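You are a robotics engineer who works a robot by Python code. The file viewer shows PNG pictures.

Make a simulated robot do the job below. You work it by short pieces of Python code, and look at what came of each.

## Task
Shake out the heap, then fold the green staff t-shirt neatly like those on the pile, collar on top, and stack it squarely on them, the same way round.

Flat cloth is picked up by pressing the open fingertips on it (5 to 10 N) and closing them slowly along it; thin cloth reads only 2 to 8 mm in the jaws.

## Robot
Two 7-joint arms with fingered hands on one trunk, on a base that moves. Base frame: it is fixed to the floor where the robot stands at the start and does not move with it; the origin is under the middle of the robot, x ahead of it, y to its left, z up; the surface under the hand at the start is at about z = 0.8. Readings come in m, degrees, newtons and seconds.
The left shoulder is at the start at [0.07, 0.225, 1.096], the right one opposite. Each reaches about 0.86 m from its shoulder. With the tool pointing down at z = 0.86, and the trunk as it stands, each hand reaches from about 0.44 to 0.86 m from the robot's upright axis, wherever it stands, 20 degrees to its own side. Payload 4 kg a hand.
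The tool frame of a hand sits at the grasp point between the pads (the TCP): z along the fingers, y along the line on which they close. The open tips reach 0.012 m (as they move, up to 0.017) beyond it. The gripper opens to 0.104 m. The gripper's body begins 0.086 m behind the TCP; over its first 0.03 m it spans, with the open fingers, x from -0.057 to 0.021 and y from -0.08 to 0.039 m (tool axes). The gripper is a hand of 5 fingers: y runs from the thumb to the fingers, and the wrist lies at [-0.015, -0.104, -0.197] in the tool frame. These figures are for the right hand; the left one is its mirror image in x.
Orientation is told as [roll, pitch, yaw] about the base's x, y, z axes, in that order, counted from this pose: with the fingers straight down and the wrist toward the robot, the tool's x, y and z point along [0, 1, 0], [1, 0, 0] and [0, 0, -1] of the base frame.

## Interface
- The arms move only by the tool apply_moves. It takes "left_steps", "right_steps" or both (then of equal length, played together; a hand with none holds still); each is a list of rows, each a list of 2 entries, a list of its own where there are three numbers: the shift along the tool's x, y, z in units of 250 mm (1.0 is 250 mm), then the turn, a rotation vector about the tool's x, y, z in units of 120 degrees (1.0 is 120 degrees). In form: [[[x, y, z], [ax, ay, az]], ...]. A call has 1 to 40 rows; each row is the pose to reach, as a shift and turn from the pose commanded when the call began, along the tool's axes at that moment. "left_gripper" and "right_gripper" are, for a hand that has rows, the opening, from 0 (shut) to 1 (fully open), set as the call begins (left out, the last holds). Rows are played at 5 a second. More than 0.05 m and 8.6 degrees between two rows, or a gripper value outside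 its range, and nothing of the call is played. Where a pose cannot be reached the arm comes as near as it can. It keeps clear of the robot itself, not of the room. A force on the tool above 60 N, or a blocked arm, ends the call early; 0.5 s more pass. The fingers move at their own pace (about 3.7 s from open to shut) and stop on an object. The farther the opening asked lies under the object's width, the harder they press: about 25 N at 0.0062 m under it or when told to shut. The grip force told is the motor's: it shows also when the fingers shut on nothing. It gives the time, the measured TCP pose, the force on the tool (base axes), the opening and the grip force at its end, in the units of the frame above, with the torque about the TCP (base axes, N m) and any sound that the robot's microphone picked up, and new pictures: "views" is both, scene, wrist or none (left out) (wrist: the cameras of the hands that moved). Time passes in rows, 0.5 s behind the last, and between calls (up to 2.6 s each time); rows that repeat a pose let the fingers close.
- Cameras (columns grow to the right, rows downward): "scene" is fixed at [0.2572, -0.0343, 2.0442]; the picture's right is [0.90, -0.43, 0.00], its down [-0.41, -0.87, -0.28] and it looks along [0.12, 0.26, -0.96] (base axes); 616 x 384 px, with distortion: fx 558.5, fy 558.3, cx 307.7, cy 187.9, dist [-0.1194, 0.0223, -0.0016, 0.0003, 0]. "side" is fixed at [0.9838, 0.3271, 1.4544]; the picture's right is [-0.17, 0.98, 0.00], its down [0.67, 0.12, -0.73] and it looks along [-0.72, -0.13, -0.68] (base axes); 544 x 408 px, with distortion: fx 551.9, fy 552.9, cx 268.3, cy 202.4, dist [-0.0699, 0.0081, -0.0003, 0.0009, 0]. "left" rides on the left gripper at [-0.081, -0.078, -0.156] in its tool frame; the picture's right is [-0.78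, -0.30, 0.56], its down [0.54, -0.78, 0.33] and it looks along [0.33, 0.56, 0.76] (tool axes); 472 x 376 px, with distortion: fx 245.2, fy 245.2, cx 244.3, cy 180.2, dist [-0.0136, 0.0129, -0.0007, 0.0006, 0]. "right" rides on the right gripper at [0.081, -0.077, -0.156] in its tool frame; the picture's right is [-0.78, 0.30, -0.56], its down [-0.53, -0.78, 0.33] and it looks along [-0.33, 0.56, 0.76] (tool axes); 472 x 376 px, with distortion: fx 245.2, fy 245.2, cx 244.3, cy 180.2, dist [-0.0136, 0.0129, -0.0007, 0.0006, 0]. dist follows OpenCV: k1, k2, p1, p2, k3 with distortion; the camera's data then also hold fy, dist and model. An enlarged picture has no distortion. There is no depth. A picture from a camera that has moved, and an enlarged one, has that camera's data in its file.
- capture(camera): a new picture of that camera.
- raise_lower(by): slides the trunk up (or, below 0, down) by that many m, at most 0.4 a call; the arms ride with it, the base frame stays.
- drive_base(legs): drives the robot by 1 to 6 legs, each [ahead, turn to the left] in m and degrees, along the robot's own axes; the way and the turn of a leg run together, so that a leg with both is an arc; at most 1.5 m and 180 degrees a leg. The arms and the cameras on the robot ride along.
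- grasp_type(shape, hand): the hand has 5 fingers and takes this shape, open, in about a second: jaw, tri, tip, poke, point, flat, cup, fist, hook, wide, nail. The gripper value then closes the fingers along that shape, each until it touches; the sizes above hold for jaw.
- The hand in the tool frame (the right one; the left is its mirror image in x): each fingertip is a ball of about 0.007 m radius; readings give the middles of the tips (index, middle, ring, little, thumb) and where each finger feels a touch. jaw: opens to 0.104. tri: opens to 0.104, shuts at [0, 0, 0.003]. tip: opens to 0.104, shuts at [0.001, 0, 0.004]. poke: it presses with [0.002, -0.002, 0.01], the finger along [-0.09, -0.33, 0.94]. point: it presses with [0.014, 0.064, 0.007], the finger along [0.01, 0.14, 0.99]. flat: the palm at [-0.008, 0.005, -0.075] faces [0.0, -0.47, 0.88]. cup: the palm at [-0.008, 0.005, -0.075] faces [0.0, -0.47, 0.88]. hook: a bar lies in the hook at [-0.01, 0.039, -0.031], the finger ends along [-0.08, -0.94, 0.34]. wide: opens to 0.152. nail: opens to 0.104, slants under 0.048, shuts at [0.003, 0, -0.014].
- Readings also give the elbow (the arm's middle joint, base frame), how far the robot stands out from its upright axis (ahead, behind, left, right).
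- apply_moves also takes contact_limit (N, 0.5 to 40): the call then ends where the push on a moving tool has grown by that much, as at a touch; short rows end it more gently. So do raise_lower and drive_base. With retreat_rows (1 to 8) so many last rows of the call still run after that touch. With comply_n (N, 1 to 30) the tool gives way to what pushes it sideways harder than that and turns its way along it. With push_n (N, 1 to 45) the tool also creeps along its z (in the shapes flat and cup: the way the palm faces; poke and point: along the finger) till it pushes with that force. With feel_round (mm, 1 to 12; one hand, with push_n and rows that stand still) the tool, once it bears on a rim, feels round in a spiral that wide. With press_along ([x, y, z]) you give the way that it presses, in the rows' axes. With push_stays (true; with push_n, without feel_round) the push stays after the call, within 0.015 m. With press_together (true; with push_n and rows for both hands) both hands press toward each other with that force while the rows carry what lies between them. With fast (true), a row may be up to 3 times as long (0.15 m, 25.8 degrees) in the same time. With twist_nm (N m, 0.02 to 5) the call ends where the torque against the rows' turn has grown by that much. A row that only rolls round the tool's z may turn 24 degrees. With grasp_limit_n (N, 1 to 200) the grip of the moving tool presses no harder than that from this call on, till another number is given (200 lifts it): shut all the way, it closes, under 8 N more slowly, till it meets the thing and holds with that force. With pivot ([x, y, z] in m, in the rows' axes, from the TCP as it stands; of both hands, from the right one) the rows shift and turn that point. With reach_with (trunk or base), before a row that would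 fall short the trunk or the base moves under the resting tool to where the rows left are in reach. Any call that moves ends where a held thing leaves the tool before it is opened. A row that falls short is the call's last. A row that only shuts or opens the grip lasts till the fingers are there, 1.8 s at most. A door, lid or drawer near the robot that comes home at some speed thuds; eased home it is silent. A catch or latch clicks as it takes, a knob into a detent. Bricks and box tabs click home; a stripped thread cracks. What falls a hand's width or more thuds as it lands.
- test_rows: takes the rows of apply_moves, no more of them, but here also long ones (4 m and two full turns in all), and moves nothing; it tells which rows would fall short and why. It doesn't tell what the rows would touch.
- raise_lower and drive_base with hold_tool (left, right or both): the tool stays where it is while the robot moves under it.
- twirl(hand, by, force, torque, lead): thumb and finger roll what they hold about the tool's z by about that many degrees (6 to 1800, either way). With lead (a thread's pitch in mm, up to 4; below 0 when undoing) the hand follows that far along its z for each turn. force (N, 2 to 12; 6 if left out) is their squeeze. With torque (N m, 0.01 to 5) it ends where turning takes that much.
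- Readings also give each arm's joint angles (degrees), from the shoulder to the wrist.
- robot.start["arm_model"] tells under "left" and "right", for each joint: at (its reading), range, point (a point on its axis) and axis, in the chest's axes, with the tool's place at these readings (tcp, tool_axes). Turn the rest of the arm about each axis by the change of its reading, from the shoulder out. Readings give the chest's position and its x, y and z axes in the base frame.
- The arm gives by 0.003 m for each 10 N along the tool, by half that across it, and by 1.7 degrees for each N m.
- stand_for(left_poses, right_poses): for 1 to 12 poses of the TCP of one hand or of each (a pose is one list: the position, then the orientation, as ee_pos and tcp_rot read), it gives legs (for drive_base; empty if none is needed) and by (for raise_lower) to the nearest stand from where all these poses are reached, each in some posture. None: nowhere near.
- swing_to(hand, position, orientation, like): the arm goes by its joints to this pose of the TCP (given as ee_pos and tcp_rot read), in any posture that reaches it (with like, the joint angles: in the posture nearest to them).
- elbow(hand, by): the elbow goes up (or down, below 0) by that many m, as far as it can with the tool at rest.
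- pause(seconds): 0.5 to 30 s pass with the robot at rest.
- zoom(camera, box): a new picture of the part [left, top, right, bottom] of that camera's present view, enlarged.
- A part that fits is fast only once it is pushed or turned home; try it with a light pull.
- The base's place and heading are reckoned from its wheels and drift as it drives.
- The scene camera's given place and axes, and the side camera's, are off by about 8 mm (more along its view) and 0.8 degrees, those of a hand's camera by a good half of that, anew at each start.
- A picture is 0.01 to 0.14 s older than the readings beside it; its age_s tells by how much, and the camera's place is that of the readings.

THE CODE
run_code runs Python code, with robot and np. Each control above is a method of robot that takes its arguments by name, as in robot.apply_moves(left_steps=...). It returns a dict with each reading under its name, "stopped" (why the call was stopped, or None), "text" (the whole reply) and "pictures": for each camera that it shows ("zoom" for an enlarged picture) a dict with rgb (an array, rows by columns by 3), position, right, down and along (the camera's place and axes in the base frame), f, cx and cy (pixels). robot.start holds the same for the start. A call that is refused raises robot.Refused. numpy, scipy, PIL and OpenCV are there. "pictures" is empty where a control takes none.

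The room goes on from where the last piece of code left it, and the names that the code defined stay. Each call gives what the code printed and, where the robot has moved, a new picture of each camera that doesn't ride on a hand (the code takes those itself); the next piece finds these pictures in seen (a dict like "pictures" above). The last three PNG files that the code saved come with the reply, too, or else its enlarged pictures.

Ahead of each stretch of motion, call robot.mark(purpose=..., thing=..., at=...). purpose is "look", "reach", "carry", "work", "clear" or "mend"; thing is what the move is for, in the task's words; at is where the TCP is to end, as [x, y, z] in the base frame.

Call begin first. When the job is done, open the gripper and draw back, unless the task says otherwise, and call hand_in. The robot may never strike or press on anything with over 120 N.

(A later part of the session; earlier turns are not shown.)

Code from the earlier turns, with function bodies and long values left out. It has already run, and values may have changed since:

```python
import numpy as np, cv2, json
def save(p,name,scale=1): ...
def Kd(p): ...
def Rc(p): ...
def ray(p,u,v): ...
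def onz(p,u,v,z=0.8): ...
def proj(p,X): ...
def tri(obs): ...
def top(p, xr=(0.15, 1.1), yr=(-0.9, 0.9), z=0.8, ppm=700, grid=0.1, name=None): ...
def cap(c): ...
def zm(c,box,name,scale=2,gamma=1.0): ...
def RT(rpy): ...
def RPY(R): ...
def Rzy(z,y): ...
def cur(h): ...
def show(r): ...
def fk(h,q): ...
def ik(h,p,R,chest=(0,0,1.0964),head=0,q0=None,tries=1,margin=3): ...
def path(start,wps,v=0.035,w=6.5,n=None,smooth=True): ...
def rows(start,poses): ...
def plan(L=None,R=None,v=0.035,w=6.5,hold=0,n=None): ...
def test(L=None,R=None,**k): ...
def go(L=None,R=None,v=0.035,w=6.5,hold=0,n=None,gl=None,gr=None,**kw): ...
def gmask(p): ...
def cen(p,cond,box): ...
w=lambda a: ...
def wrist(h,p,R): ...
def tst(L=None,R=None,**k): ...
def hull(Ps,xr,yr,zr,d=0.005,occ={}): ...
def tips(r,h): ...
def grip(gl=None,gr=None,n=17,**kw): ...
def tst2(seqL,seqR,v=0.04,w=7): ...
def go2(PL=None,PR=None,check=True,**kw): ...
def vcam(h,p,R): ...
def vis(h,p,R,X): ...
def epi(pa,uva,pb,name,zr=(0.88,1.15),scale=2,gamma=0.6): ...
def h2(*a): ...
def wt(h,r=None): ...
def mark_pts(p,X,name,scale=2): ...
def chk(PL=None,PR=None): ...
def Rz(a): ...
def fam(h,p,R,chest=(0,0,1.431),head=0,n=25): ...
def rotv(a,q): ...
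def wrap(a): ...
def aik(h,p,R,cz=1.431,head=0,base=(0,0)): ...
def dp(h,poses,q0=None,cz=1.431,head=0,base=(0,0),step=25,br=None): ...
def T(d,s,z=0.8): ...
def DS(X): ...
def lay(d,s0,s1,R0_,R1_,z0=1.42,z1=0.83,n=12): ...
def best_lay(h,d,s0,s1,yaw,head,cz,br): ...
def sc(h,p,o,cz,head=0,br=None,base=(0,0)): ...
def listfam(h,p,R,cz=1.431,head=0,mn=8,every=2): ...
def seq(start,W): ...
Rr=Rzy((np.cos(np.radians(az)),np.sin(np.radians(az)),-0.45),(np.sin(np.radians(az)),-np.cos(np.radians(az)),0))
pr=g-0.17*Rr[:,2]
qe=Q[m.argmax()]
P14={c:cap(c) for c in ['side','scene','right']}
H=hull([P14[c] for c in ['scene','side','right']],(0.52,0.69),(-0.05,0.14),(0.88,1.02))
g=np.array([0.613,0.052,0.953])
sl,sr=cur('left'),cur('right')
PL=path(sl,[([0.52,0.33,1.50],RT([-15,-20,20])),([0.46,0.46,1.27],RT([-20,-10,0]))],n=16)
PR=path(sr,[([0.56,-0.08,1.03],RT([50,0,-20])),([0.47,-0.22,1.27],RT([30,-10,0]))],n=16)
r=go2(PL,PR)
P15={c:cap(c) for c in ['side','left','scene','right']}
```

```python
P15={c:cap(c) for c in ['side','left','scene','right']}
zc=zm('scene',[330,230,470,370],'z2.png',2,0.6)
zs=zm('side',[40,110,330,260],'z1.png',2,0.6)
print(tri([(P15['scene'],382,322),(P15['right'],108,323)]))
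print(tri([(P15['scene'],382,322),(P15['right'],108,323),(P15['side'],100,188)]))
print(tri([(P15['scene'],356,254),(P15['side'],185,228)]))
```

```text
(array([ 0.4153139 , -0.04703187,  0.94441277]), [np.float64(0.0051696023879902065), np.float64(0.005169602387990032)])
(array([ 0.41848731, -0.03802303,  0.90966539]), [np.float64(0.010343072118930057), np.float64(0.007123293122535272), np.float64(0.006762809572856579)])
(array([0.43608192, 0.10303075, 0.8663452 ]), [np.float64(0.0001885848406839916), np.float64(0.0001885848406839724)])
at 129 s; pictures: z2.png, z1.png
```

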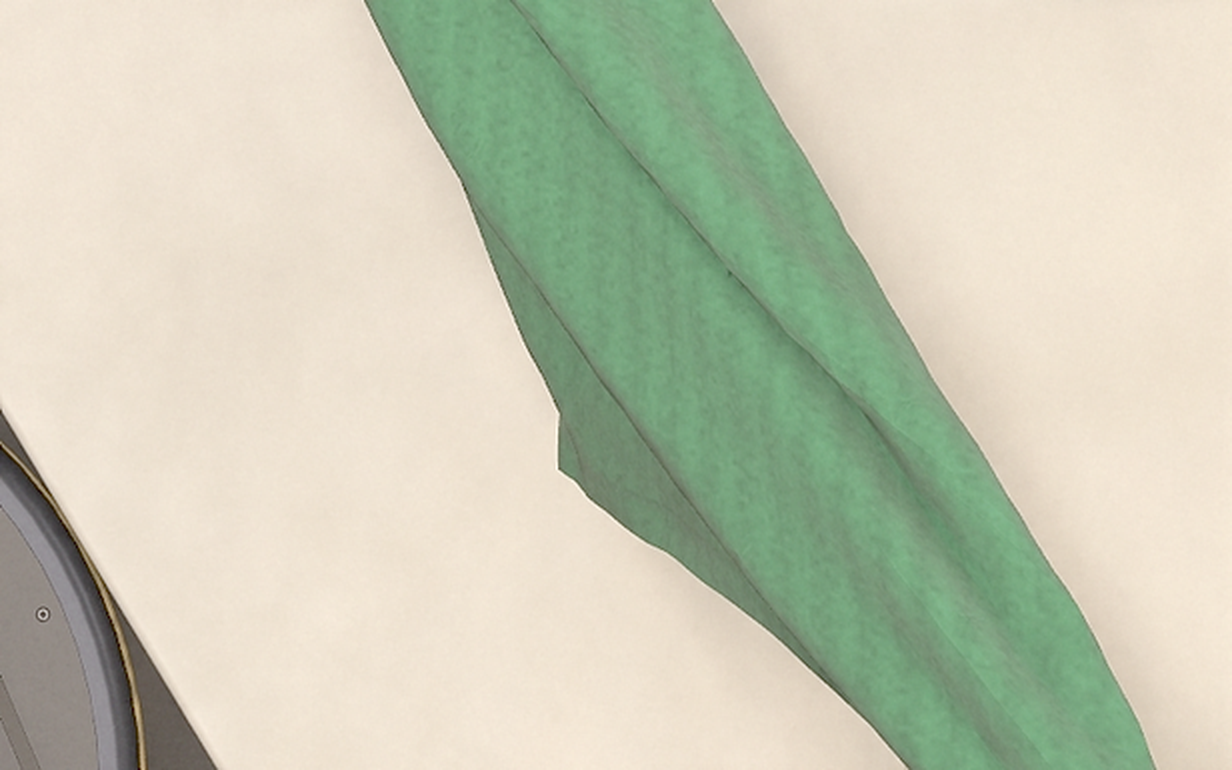

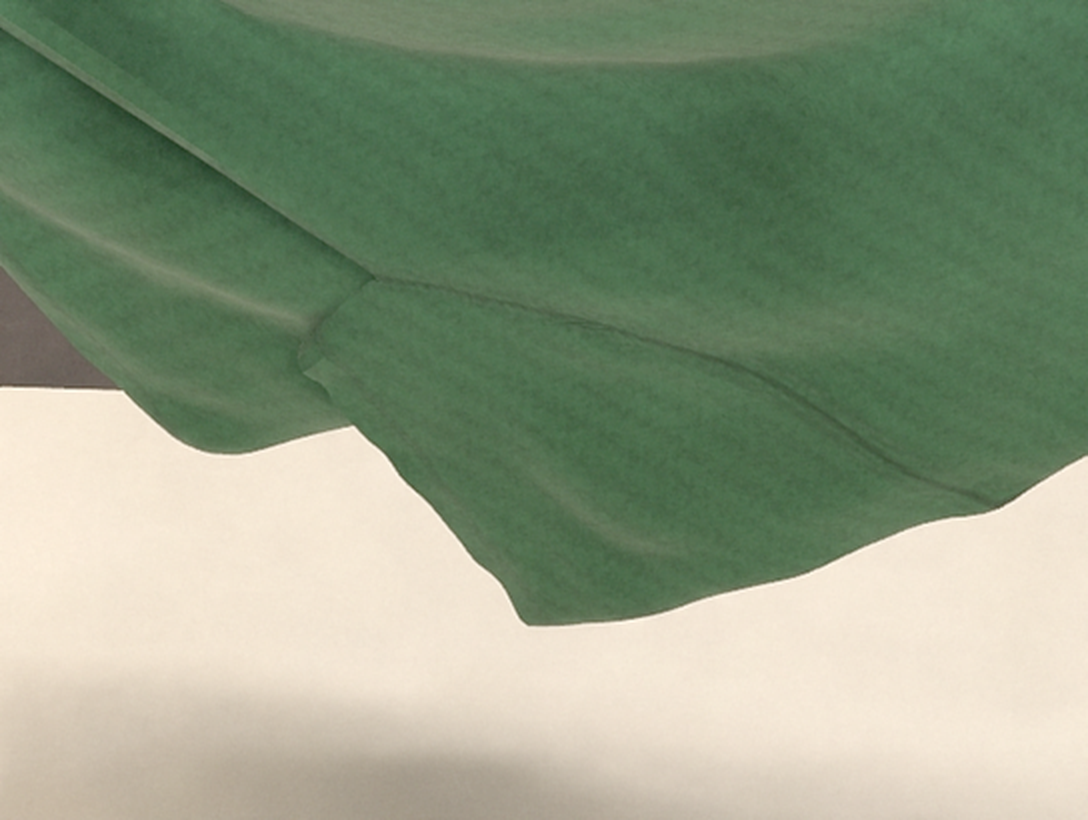

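```python
robot.mark(purpose='work',thing='green t-shirt, trail its hem corner onto the table',at=[0.79,-0.23,0.88])
r=robot.raise_lower(by=-0.13); show(r)
sl,sr=cur('left'),cur('right')
PL=path(sl,[([0.55,0.45,1.07],RT([-20,-10,0])),([0.62,0.43,0.93],RT([-20,-15,5]))],n=13)
PR=path(sr,[([0.64,-0.225,1.05],RT([25,-20,5])),([0.79,-0.23,0.88],RT([20,-30,10]))],n=13)
print([round(np.linalg.norm(a[0]-b[0]),3) for a,b in zip(PL,PR)])
r=go2(PL,PR)
P16={c:cap(c) for c in ['side','left','scene','right']}
top(P16['scene'],xr=(0.2,0.95),yr=(-0.4,0.6),ppm=1100,name='a.png');save(P16['right'],'b.png',2)
```

```text
t 131.7 stopped: None
  left [0.4584, 0.4599, 1.1416] [-20.1, -10.0, 0.2] F [-0.9, -0.8, 0.6] open 0.0 grip 25.2 q [113.5, 104.3, -108.5, 108.8, 102.2, -47.4, 4.9]
  right [0.4707, -0.2186, 1.1423] [29.7, -9.8, 0.0] F [-0.4, 1.4, -1.9] open 0.0 grip 24.9 q [63.4, 83.7, -65.5, 133.6, 61.1, -40.7, 68.8]
  base [-0.0001, -0.0002, -0.1] chest [0.0001, 0.0001, 1.3013]
[np.float64(0.679), np.float64(0.679), np.float64(0.679), np.float64(0.679), np.float64(0.679), np.float64(0.679), np.float64(0.68), np.float64(0.68), np.float64(0.681), np.float64(0.681), np.float64(0.682), np.float64(0.682), np.float64(0.683)]
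NOT MOVED: right hand would fall short: row 13 (row 13: the arm is stretched; short by 0.012 m and 1.0 degrees; the last pose is in reach with the trunk moved by -0.15 m; with reach_with the robot looks for a place from which the rows are in reach)
left fingertips at the last pose, as now bent (base frame): [[0.624, 0.423, 0.928], [0.623, 0.442, 0.921], [0.62, 0.457, 0.919], [0.618, 0.474, 0.926], [0.61, 0.428, 0.922]]
right fingertips at the last pose, as now bent (base frame): [[0.792, -0.222, 0.879], [0.796, -0.234, 0.873], [0.799, -0.254, 0.871], [0.801, -0.273, 0.877], [0.783, -0.228, 0.871]]
at 132 s; pictures: scene, side, a.png, b.png
```

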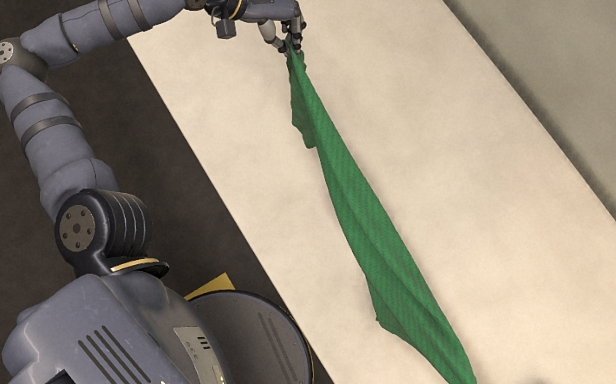

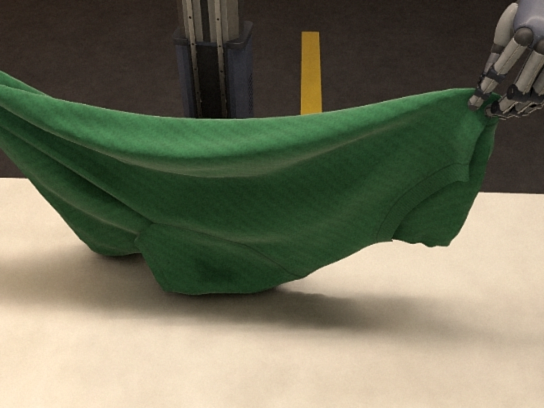

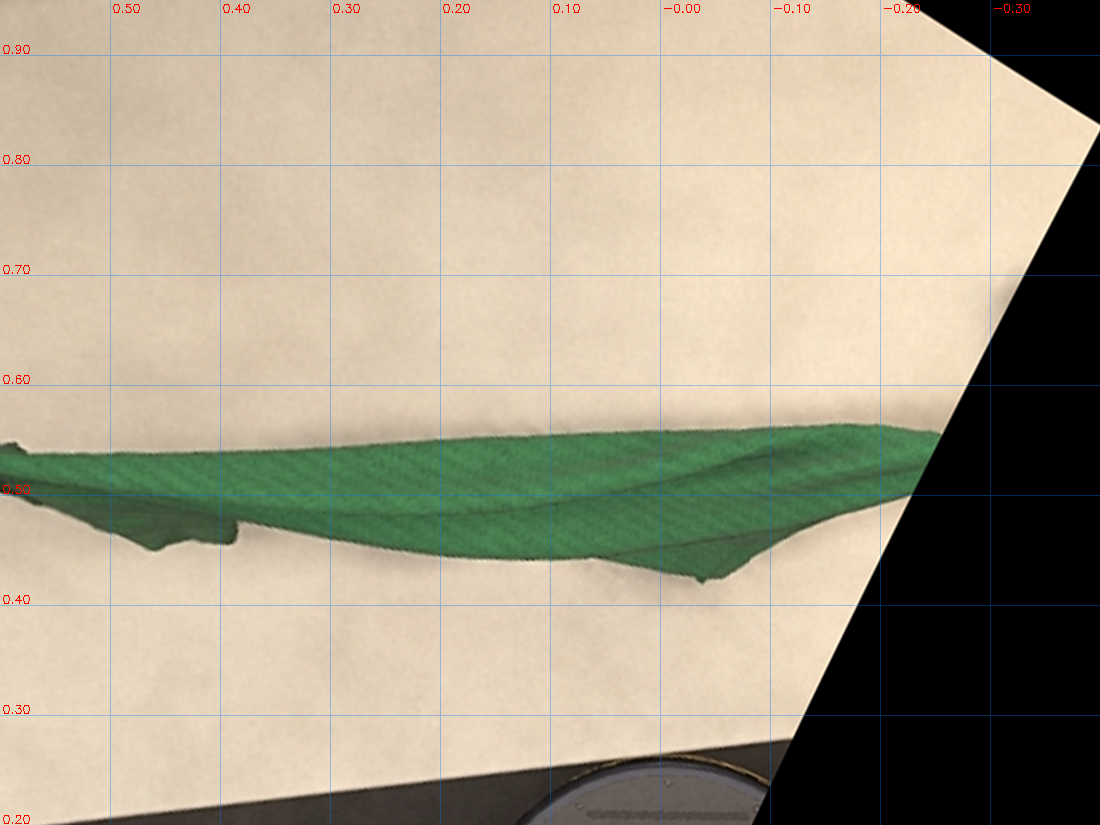

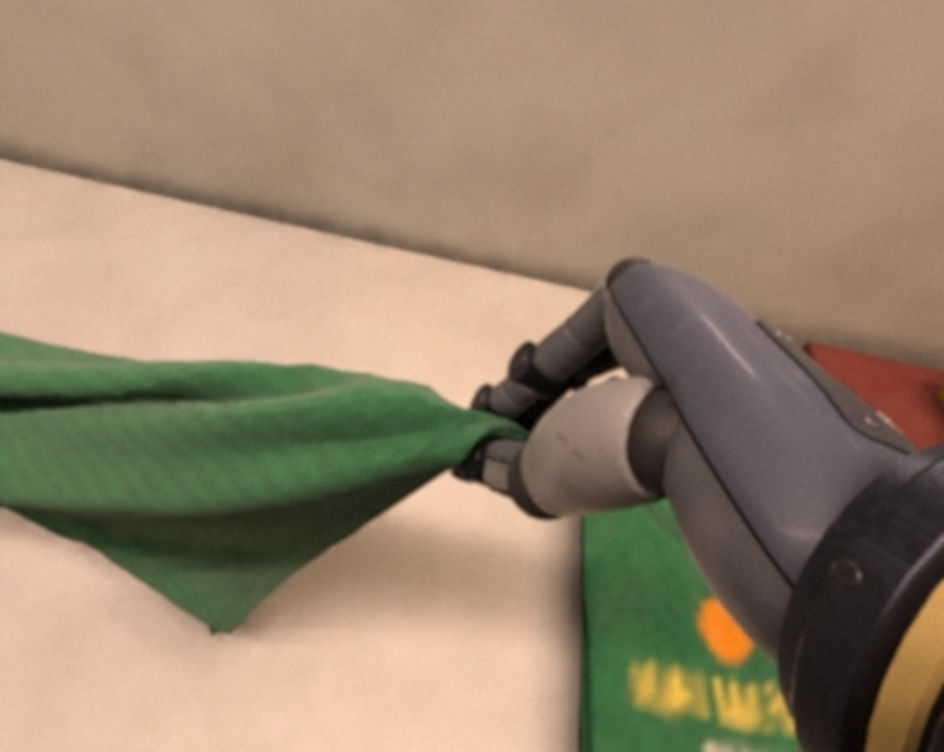

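```python
PL=path(sl,[([0.55,0.45,1.07],RT([-20,-10,0])),([0.62,0.42,0.93],RT([-20,-15,5]))],n=13)
PR=path(sr,[([0.63,-0.23,1.05],RT([25,-20,5])),([0.765,-0.24,0.885],RT([20,-30,10]))],n=13)
r=go2(PL,PR)
P16={c:cap(c) for c in ['side','left','scene','right']}
top(P16['scene'],xr=(0.2,0.95),yr=(-0.4,0.6),ppm=1100,name='a.png');save(P16['right'],'b.png',2)
```

```text
t 136.1 stopped: None
  left [0.6202, 0.4209, 0.928] [-19.9, -15.0, 5.0] F [1.7, 0.4, -0.2] open 0.0 grip 24.8 q [67.3, 66.8, -100.2, 76.7, 132.0, -3.4, -22.1]
  right [0.7651, -0.2392, 0.8842] [19.9, -30.0, 10.1] F [-0.7, 0.2, -2.7] open 0.0 grip 24.4 q [67.4, 23.3, -124.0, 28.8, 61.8, 28.4, 63.8]
  base [-0.0001, -0.0001, -0.1] chest [0.0003, 0.0004, 1.3019]
at 136 s; pictures: scene, side, a.png, b.png
```

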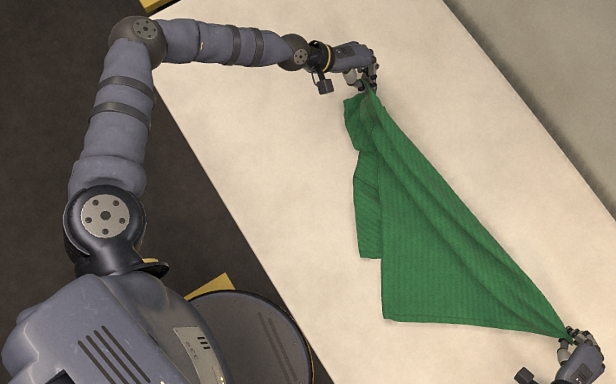

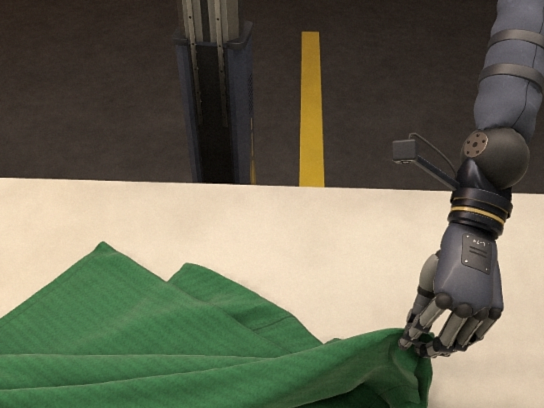

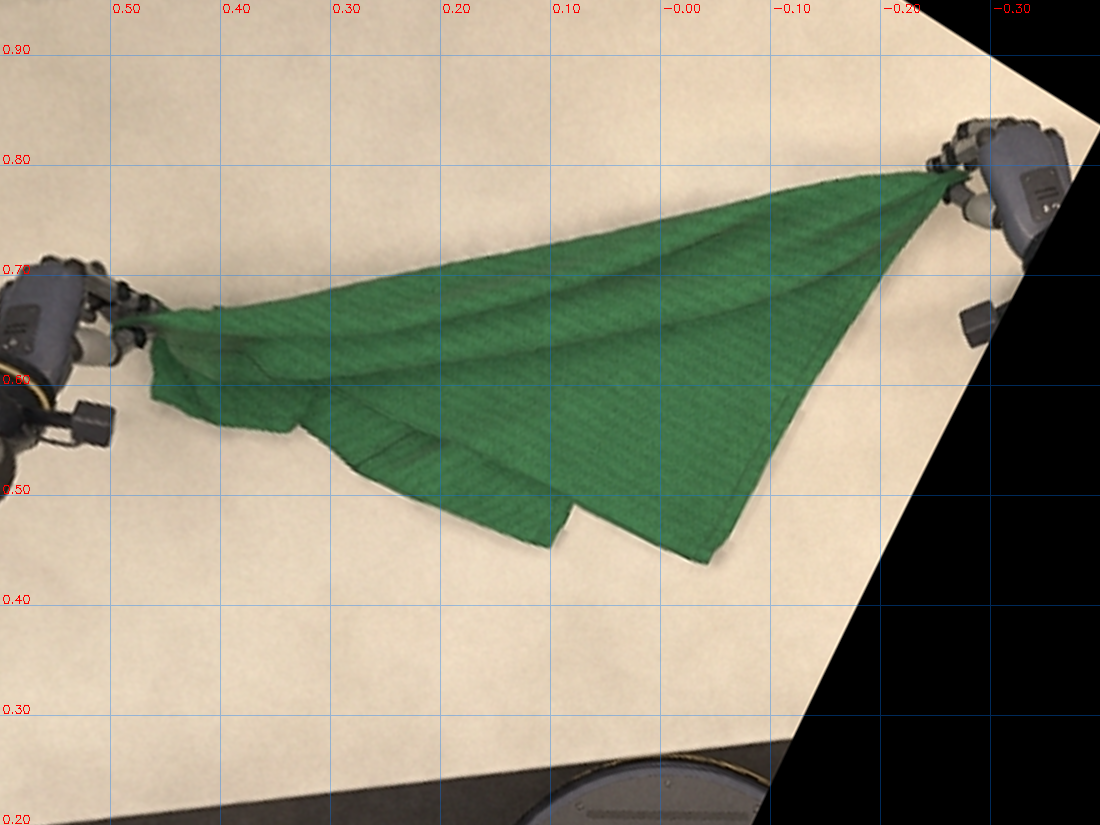

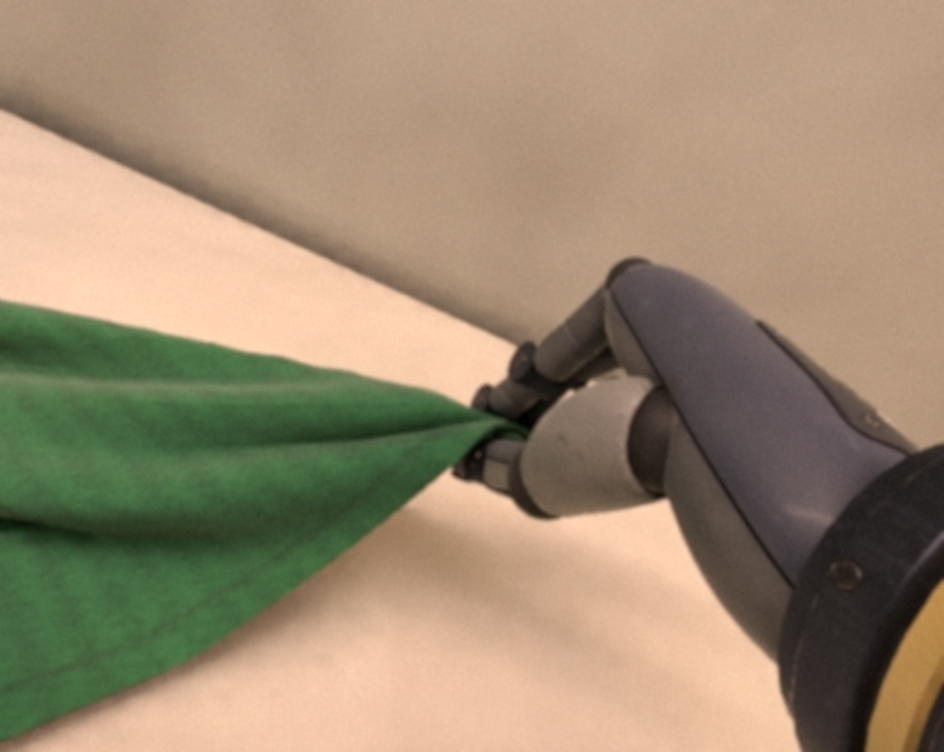

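```python
sr=cur('right')
cn=np.array([0.438,-0.042,0.8]); sd_=np.array([0.454,0.891,0]); hd=np.array([0.891,-0.454,0])
gp=cn+0.024*sd_+0.008*hd
Rp=RT([0,-3,-27])
PR=[sr]*3+path(sr,[([0.74,-0.27,0.93],RT([15,-25,5])),([0.58,-0.16,0.95],RT([5,-10,-15])),(gp+[0,0,0.07],Rp)],n=13)
robot.mark(purpose='reach',thing='hem corner of the green t-shirt',at=(gp+[0,0,0.011]).tolist())
r=go2(PR=PR,gr=0.42)
P17={c:cap(c) for c in ['side','scene','right']}
top(P17['scene'],xr=(0.2,0.95),yr=(-0.4,0.6),ppm=1100,name='a.png');save(P17['right'],'b.png',2)
top(P17['side'],xr=(0.36,0.56),yr=(-0.14,0.1),ppm=3500,grid=0.02,name='c.png');
```

```text
t 141.2 stopped: None
  left [0.6207, 0.4211, 0.9284] [-19.9, -15.0, 5.0] F [0.2, 0.1, -2.1] open 0.0 grip 25.2 q [67.2, 66.8, -100.1, 76.6, 132.0, -3.6, -22.2]
  right [0.4556, -0.0247, 0.8703] [-0.1, -3.2, -26.9] F [0.6, -0.6, 0.5] open 0.0435 grip 0.0 q [28.5, 11.4, -67.1, 101.2, -10.0, -103.3, 88.2]
  base [-0.0001, -0.0001, -0.1] chest [0.0003, 0.0001, 1.3019]
at 141 s; pictures: scene, side, a.png, b.png, c.png
```

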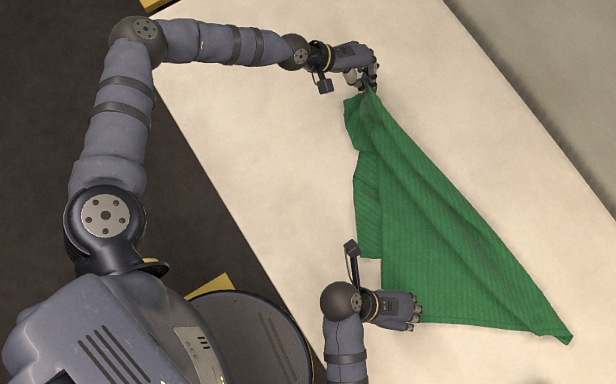

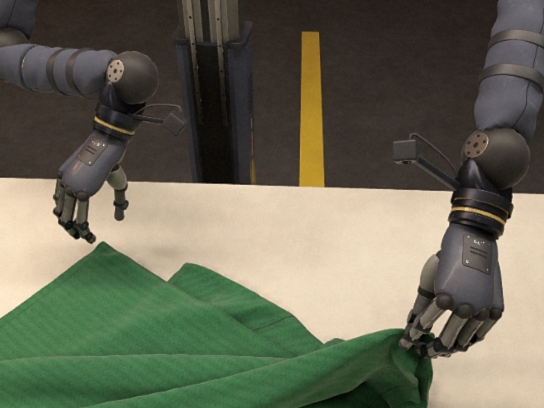

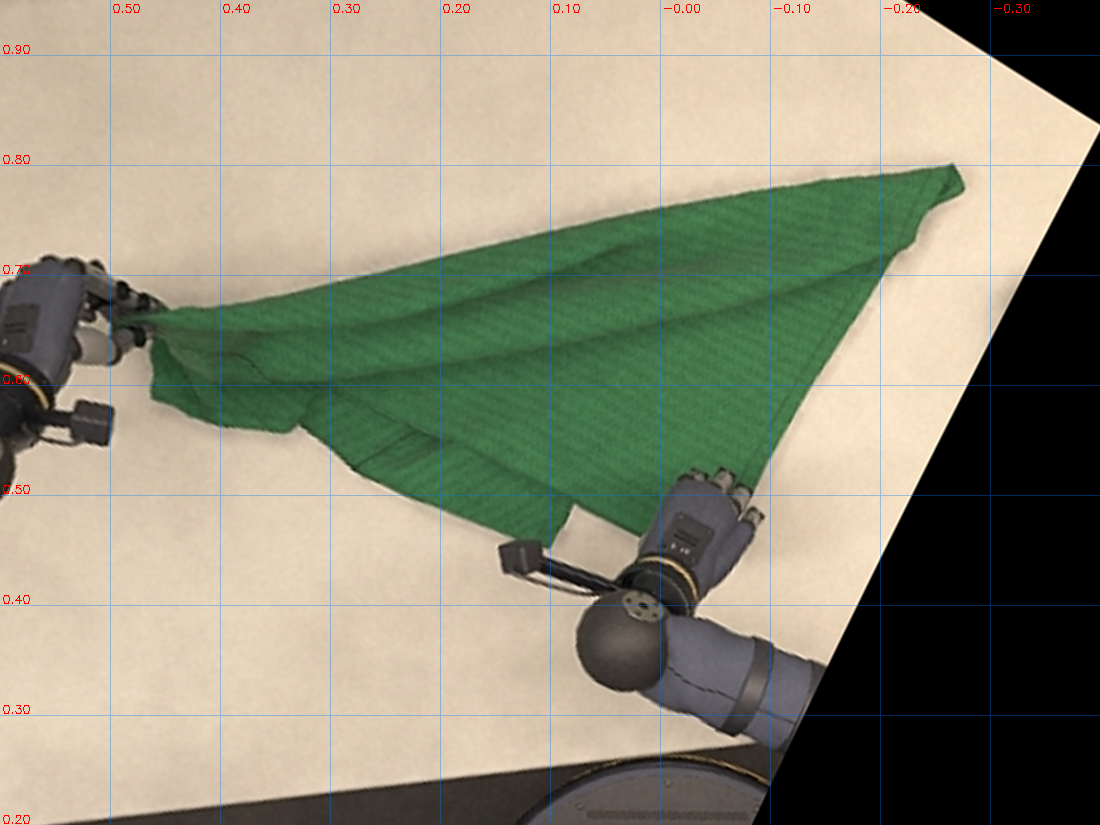

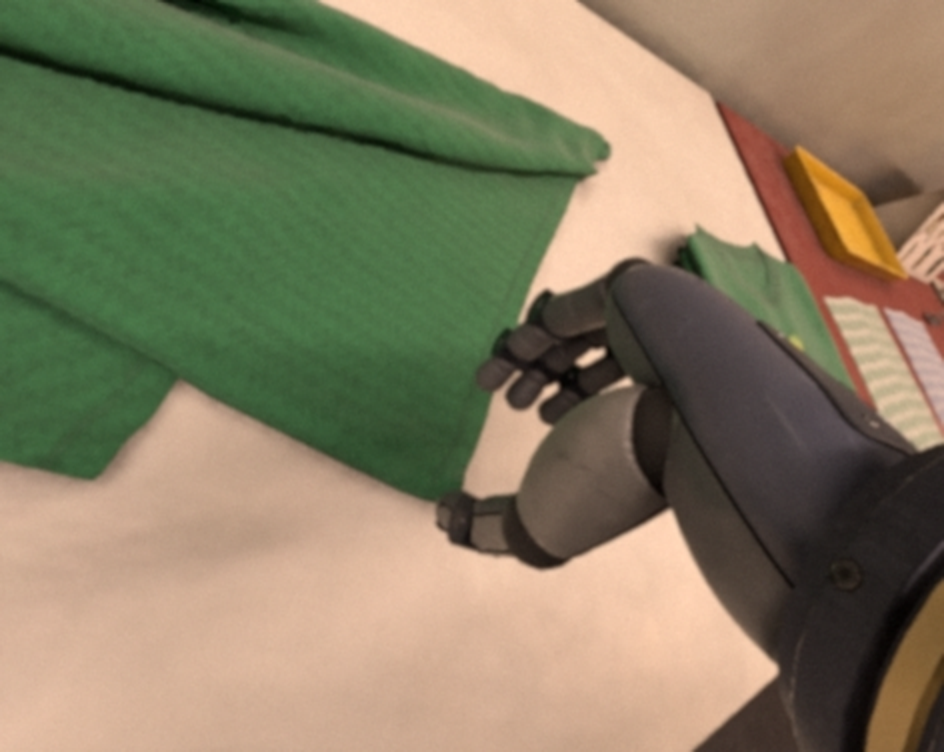

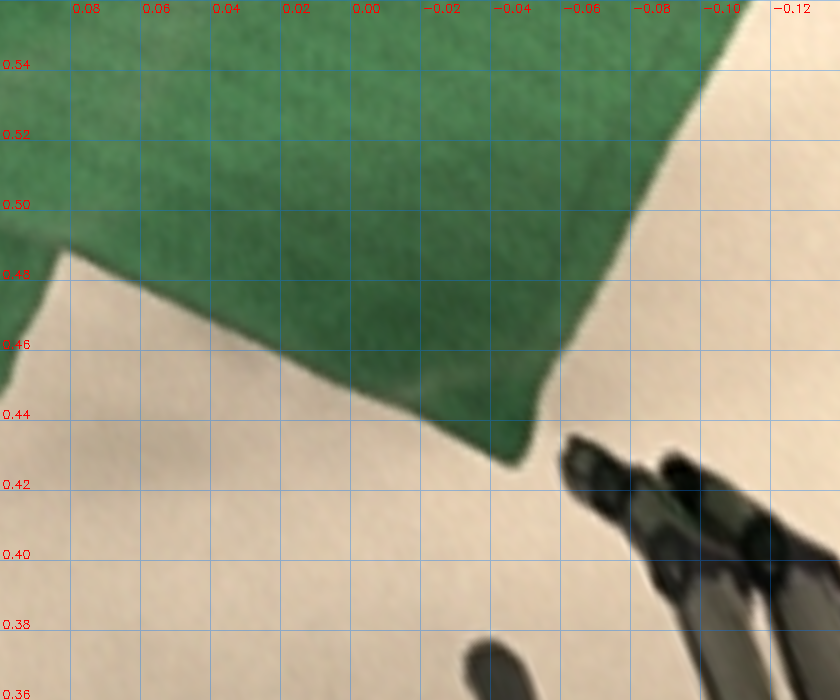

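```python
gp=np.array([0.454,-0.025,0.8])
r=go2(PR=path(cur('right'),[(gp+[0,0,0.03],Rp)],n=3),check=False)
r=robot.apply_moves(right_steps=[[[0,0,0],[0,0,0]]]*10,push_n=6); show(r); print(r['text'])
print(wt('right').round(4))
save(cap('right'),'b.png',2)
zs=zm('side',[40,190,160,280],'z1.png',2,0.6)
```

```text
t 142.3 stopped: None
  left [0.6207, 0.4211, 0.9283] [-19.9, -15.0, 5.0] F [0.1, 0.3, -1.8] open 0.0 grip 25.4 q [67.3, 66.7, -100.1, 76.6, 132.0, -3.5, -22.2]
  right [0.4541, -0.0245, 0.8297] [0.4, -2.6, -26.9] F [0.6, 1.3, -0.4] open 0.0435 grip 0.0 q [25.9, 11.4, -67.7, 95.9, -11.5, -96.8, 90.5]
  base [-0.0001, -0.0001, -0.1] chest [0.0003, 0.0004, 1.3019]
t 144.5 stopped: None
  left [0.62, 0.421, 0.9285] [-19.9, -15.1, 5.0] F [0.0, 0.7, -2.2] open 0.0 grip 25.0 q [67.2, 66.7, -100.0, 76.6, 132.0, -3.5, -22.2]
  right [0.4548, -0.0245, 0.8134] [0.6, -2.4, -26.8] F [0.8, 0.1, 6.0] open 0.0439 grip 0.0 q [25.1, 11.2, -67.8, 93.2, -12.0, -93.8, 91.4]
  base [-0.0001, -0.0001, -0.1] chest [-0.0007, 0.0001, 1.3019]
  > right_touch: [-, -, -, -, [0.0031, -0.0329, 0.0118]]
time: 144.5
left_ee_pos: [0.62, 0.421, 0.9285]
left_tcp_rot: [-19.9, -15.1, 5.0]
left_contact_force: [0.0, 0.7, -2.2]
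left_mean force: [0.11, 0.44, -1.87]
left_wrist_torque: [-0.32, -0.21, -0.03]
left_opening: 0.0
left_grasp_force: 25.0
left_shape: jaw
left_fingertips: [[-0.008, 0.003, 0.0043], [0.0136, 0.0024, 0.0042], [0.0276, 0.0001, 0.0002], [0.0425, 0.001, -0.0123], [-0.0003, -0.0111, 0.0036]]
left_joint angles: [67.2, 66.7, -100.0, 76.6, 132.0, -3.5, -22.2]
left_elbow: [0.205, 0.52, 1.241]
right_ee_pos: [0.4548, -0.0245, 0.8134]
right_tcp_rot: [0.6, -2.4, -26.8]
right_contact_force: [0.8, 0.1, 6.0]
right_mean force: [0.84, 0.76, 1.62]
right_wrist_torque: [0.11, 0.32, -0.11]
right_opening: 0.0439
right_grasp_force: 0.0
right_shape: jaw
right_fingertips: [[0.0052, 0.0294, 0.0043], [-0.0106, 0.0291, 0.0042], [-0.0261, 0.029, 0.0006], [-0.0432, 0.0305, -0.0117], [0.0, -0.0303, 0.0035]]
right_touch: [-, -, -, -, [0.0031, -0.0329, 0.0118]]
right_joint angles: [25.1, 11.2, -67.8, 93.2, -12.0, -93.8, 91.4]
right_elbow: [0.216, -0.271, 1.009]
right joints allow a turn about the tool's z of: [40.0, -100.0]
trunk travel left (down, up): [-0.796, 0.144]
robot x, y, heading: [-0.0001, -0.0001, -0.1]
stands out: [0.65, 0.27, 0.58, 0.34]
chest position: [-0.0007, 0.0001, 1.3019]
chest axes: [[1.0, 0.0, 0.0006], [0.0, 1.0, -0.0001], [-0.0006, 0.0001, 1.0]]
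[[ 0.4835 -0.0331  0.8104]
 [ 0.4762 -0.0471  0.8103]
 [ 0.4689 -0.0609  0.8137]
 [ 0.462  -0.0767  0.8259]
 [ 0.4279 -0.0109  0.8086]]
at 145 s; pictures: scene, side, b.png, z1.png
```

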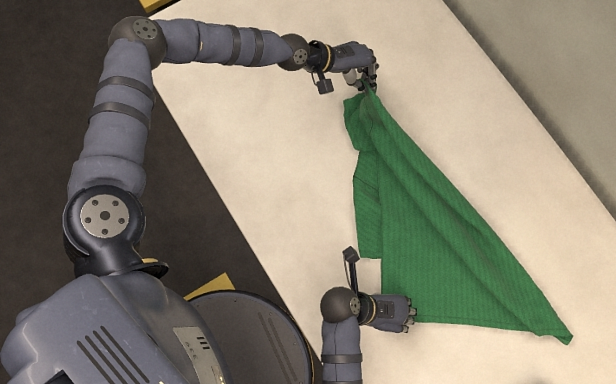

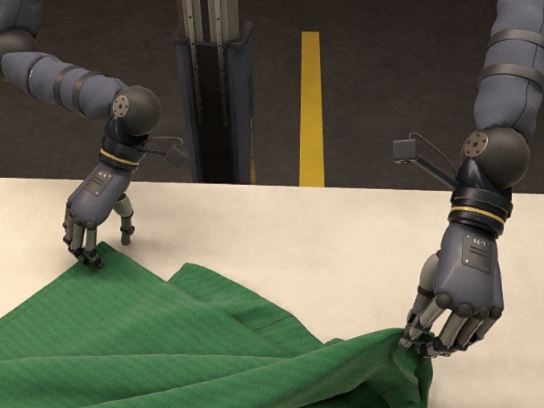

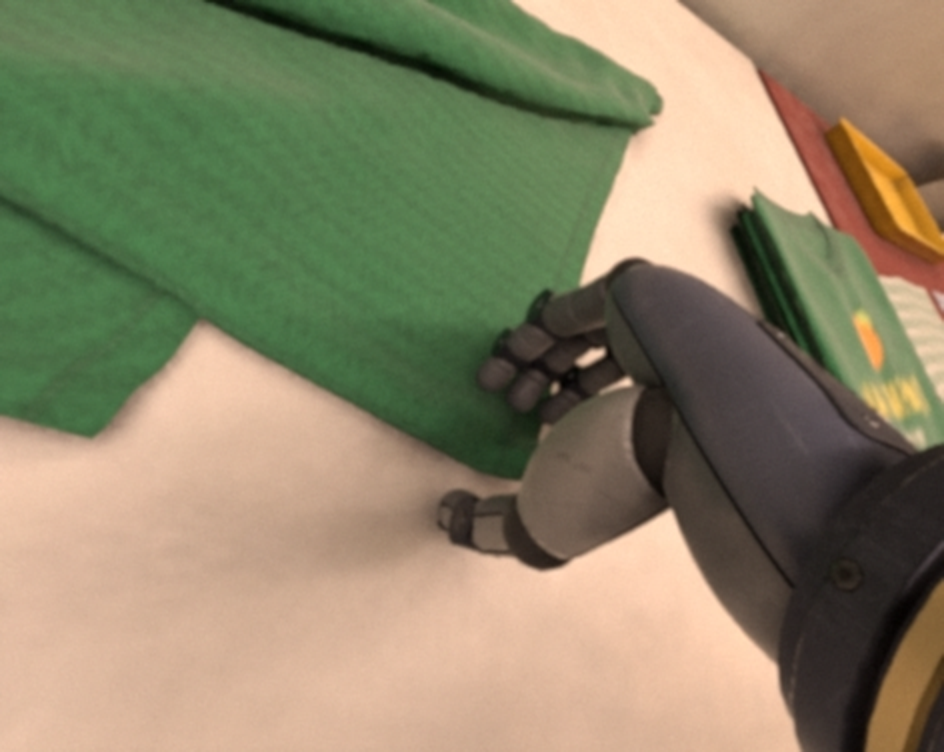

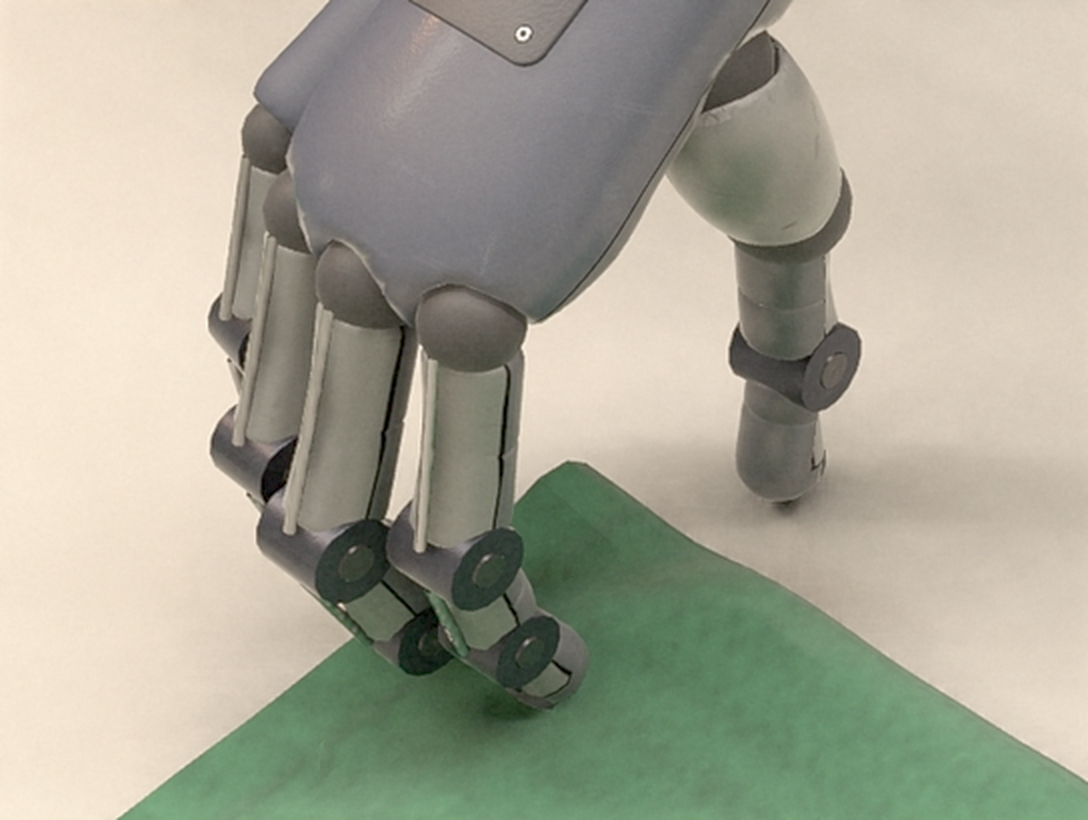

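```python
sr=cur('right')
PR=path(sr,[(sr[0]+[0,0,-0.001],RT([0,0.6,-27]))],n=1); PR+=[PR[-1]]*3
r=go2(PR=PR,check=False,push_n=7); print(wt('right').round(4))
r=grip(gr=0.0,n=11,push_n=7)
save(cap('right'),'b.png',2)
zs=zm('side',[40,190,160,280],'z1.png',2,0.6)
zr=zm('right',[190,150,320,280],'z3.png',2,0.6)
```

```text
t 145.6 stopped: None
  left [0.6199, 0.4211, 0.9288] [-19.9, -15.1, 5.0] F [0.2, 0.3, -2.2] open 0.0 grip 25.2 q [67.2, 66.7, -100.1, 76.6, 132.0, -3.5, -22.2]
  right [0.456, -0.025, 0.8131] [0.0, -0.5, -27.2] F [-0.9, -0.4, 7.3] open 0.043 grip 0.0 q [25.4, 10.8, -66.5, 92.6, -10.0, -94.1, 90.2]
  base [-0.0001, -0.0001, -0.1] chest [-0.0009, 0.0003, 1.3019]
[[ 0.4834 -0.032   0.8099]
 [ 0.4759 -0.0477  0.8094]
 [ 0.4699 -0.0615  0.8128]
 [ 0.4633 -0.0773  0.8251]
 [ 0.4291 -0.0112  0.8093]]
t 150.2 stopped: None
  left [0.6199, 0.421, 0.929] [-19.9, -15.1, 5.0] F [0.1, 0.4, -2.3] open 0.0 grip 25.4 q [67.3, 66.8, -100.1, 76.6, 132.0, -3.6, -22.2]
  right [0.4559, -0.0246, 0.8134] [-0.1, 0.0, -27.3] F [0.5, -0.7, 7.5] open 0.0 grip 24.6 q [25.5, 10.6, -66.1, 92.4, -9.5, -94.3, 89.8]
  base [-0.0001, -0.0001, -0.1] chest [-0.0009, 0.0001, 1.3019]
right [[0.0075, 0.0038, 0.0055], [-0.0121, 0.0047, 0.004], [-0.0276, -0.0002, 0.0012], [-0.0428, 0.002, -0.0125], [0.0012, -0.0078, 0.004]] []
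at 150 s; pictures: scene, side, b.png, z1.png, z3.png
```

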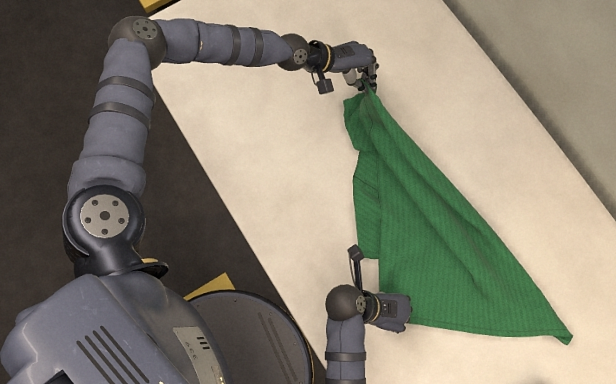

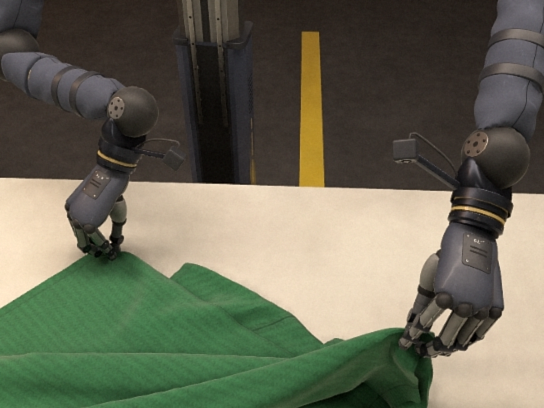

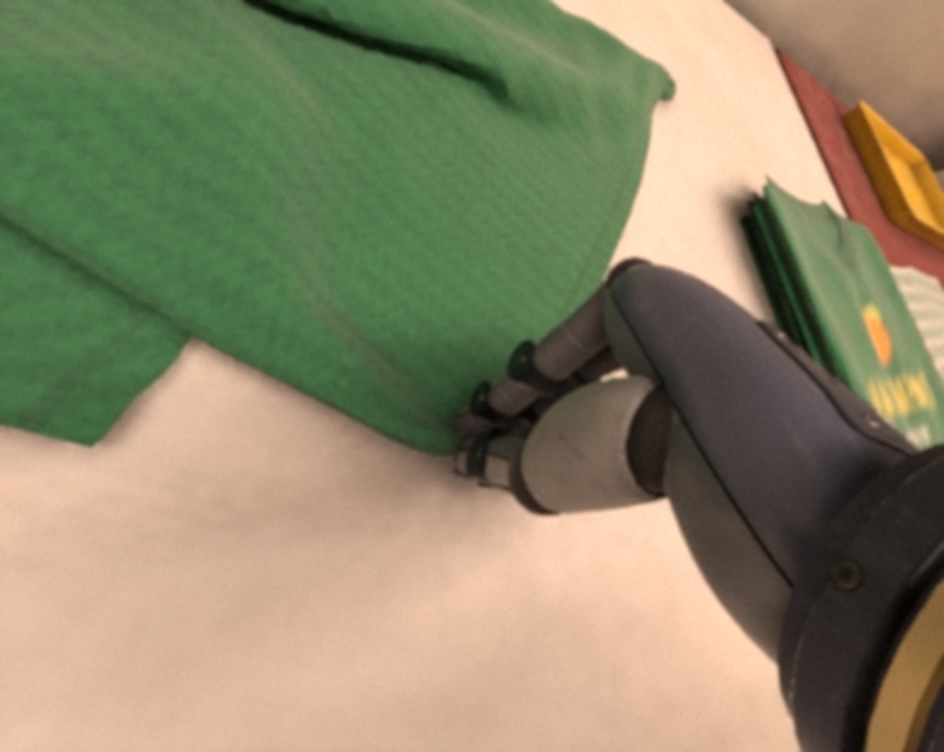

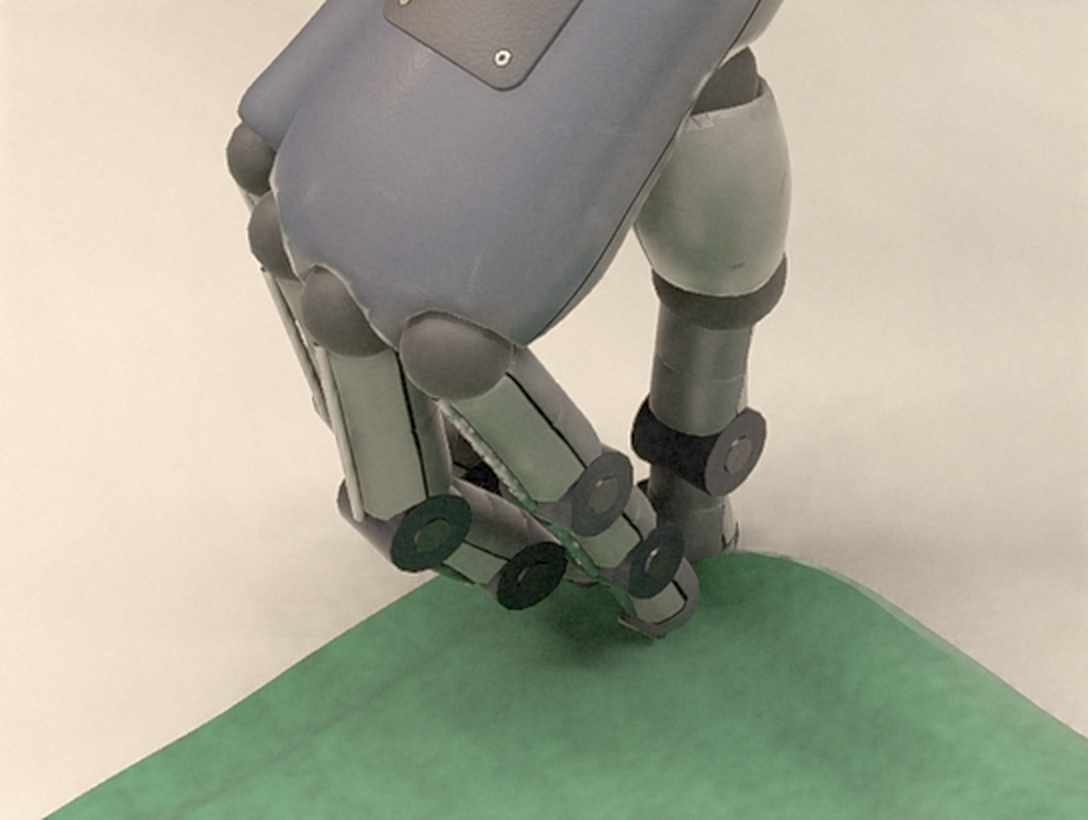

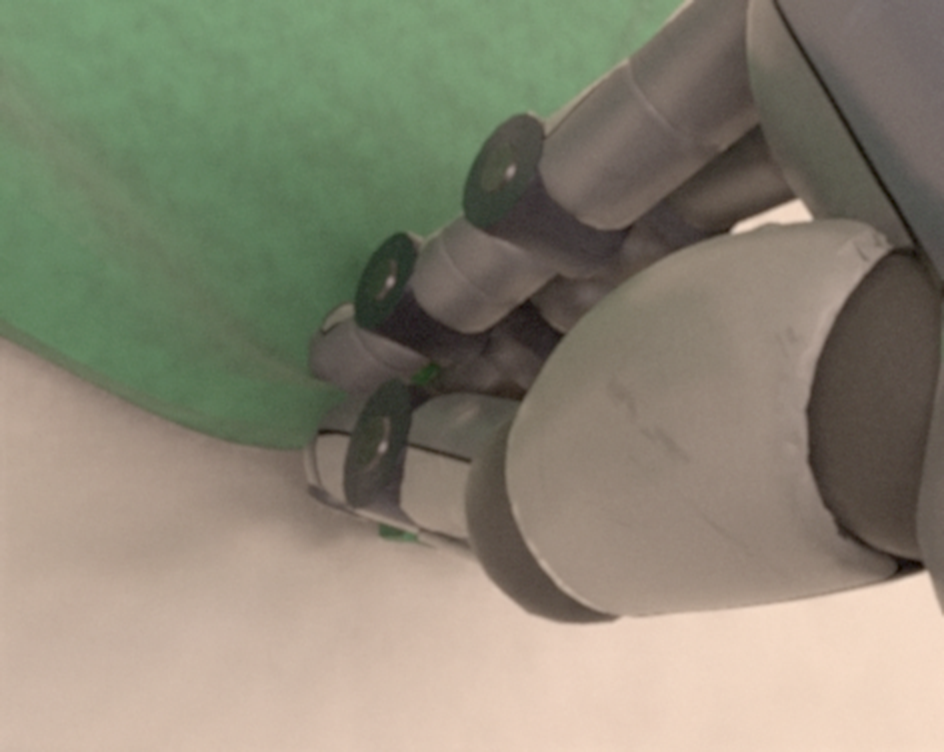

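```python
sr=cur('right')
robot.mark(purpose='work',thing='green t-shirt, lift by the hem corner',at=[0.46,-0.03,0.86])
r=go2(PR=path(sr,[(sr[0]+[0.003,0,0.05],None)],n=4),check=False); print(tips(r,'right'))
zs=zm('side',[40,170,170,270],'z1.png',2,0.6)
zr=zm('right',[170,150,320,290],'z3.png',2,0.6)
```

```text
t 151.4 stopped: None
  left [0.6207, 0.4212, 0.9284] [-19.9, -15.0, 5.0] F [-0.1, 1.5, -1.8] open 0.0 grip 24.7 q [67.3, 66.8, -100.1, 76.6, 132.0, -3.6, -22.2]
  right [0.4586, -0.0249, 0.8586] [-0.4, 0.4, -27.2] F [0.0, -0.8, -1.3] open 0.0 grip 25.1 q [27.3, 10.6, -63.7, 98.9, -7.9, -101.3, 86.0]
  base [-0.0001, -0.0001, -0.1] chest [0.0003, 0.0004, 1.3019]
[[ 0.0077  0.0051  0.0054]
 [-0.0104  0.0028  0.0039]
 [-0.0276 -0.0002  0.0012]
 [-0.0428  0.002  -0.0125]
 [ 0.0008 -0.0072  0.0039]]
at 152 s; pictures: scene, side, z1.png, z3.png
```

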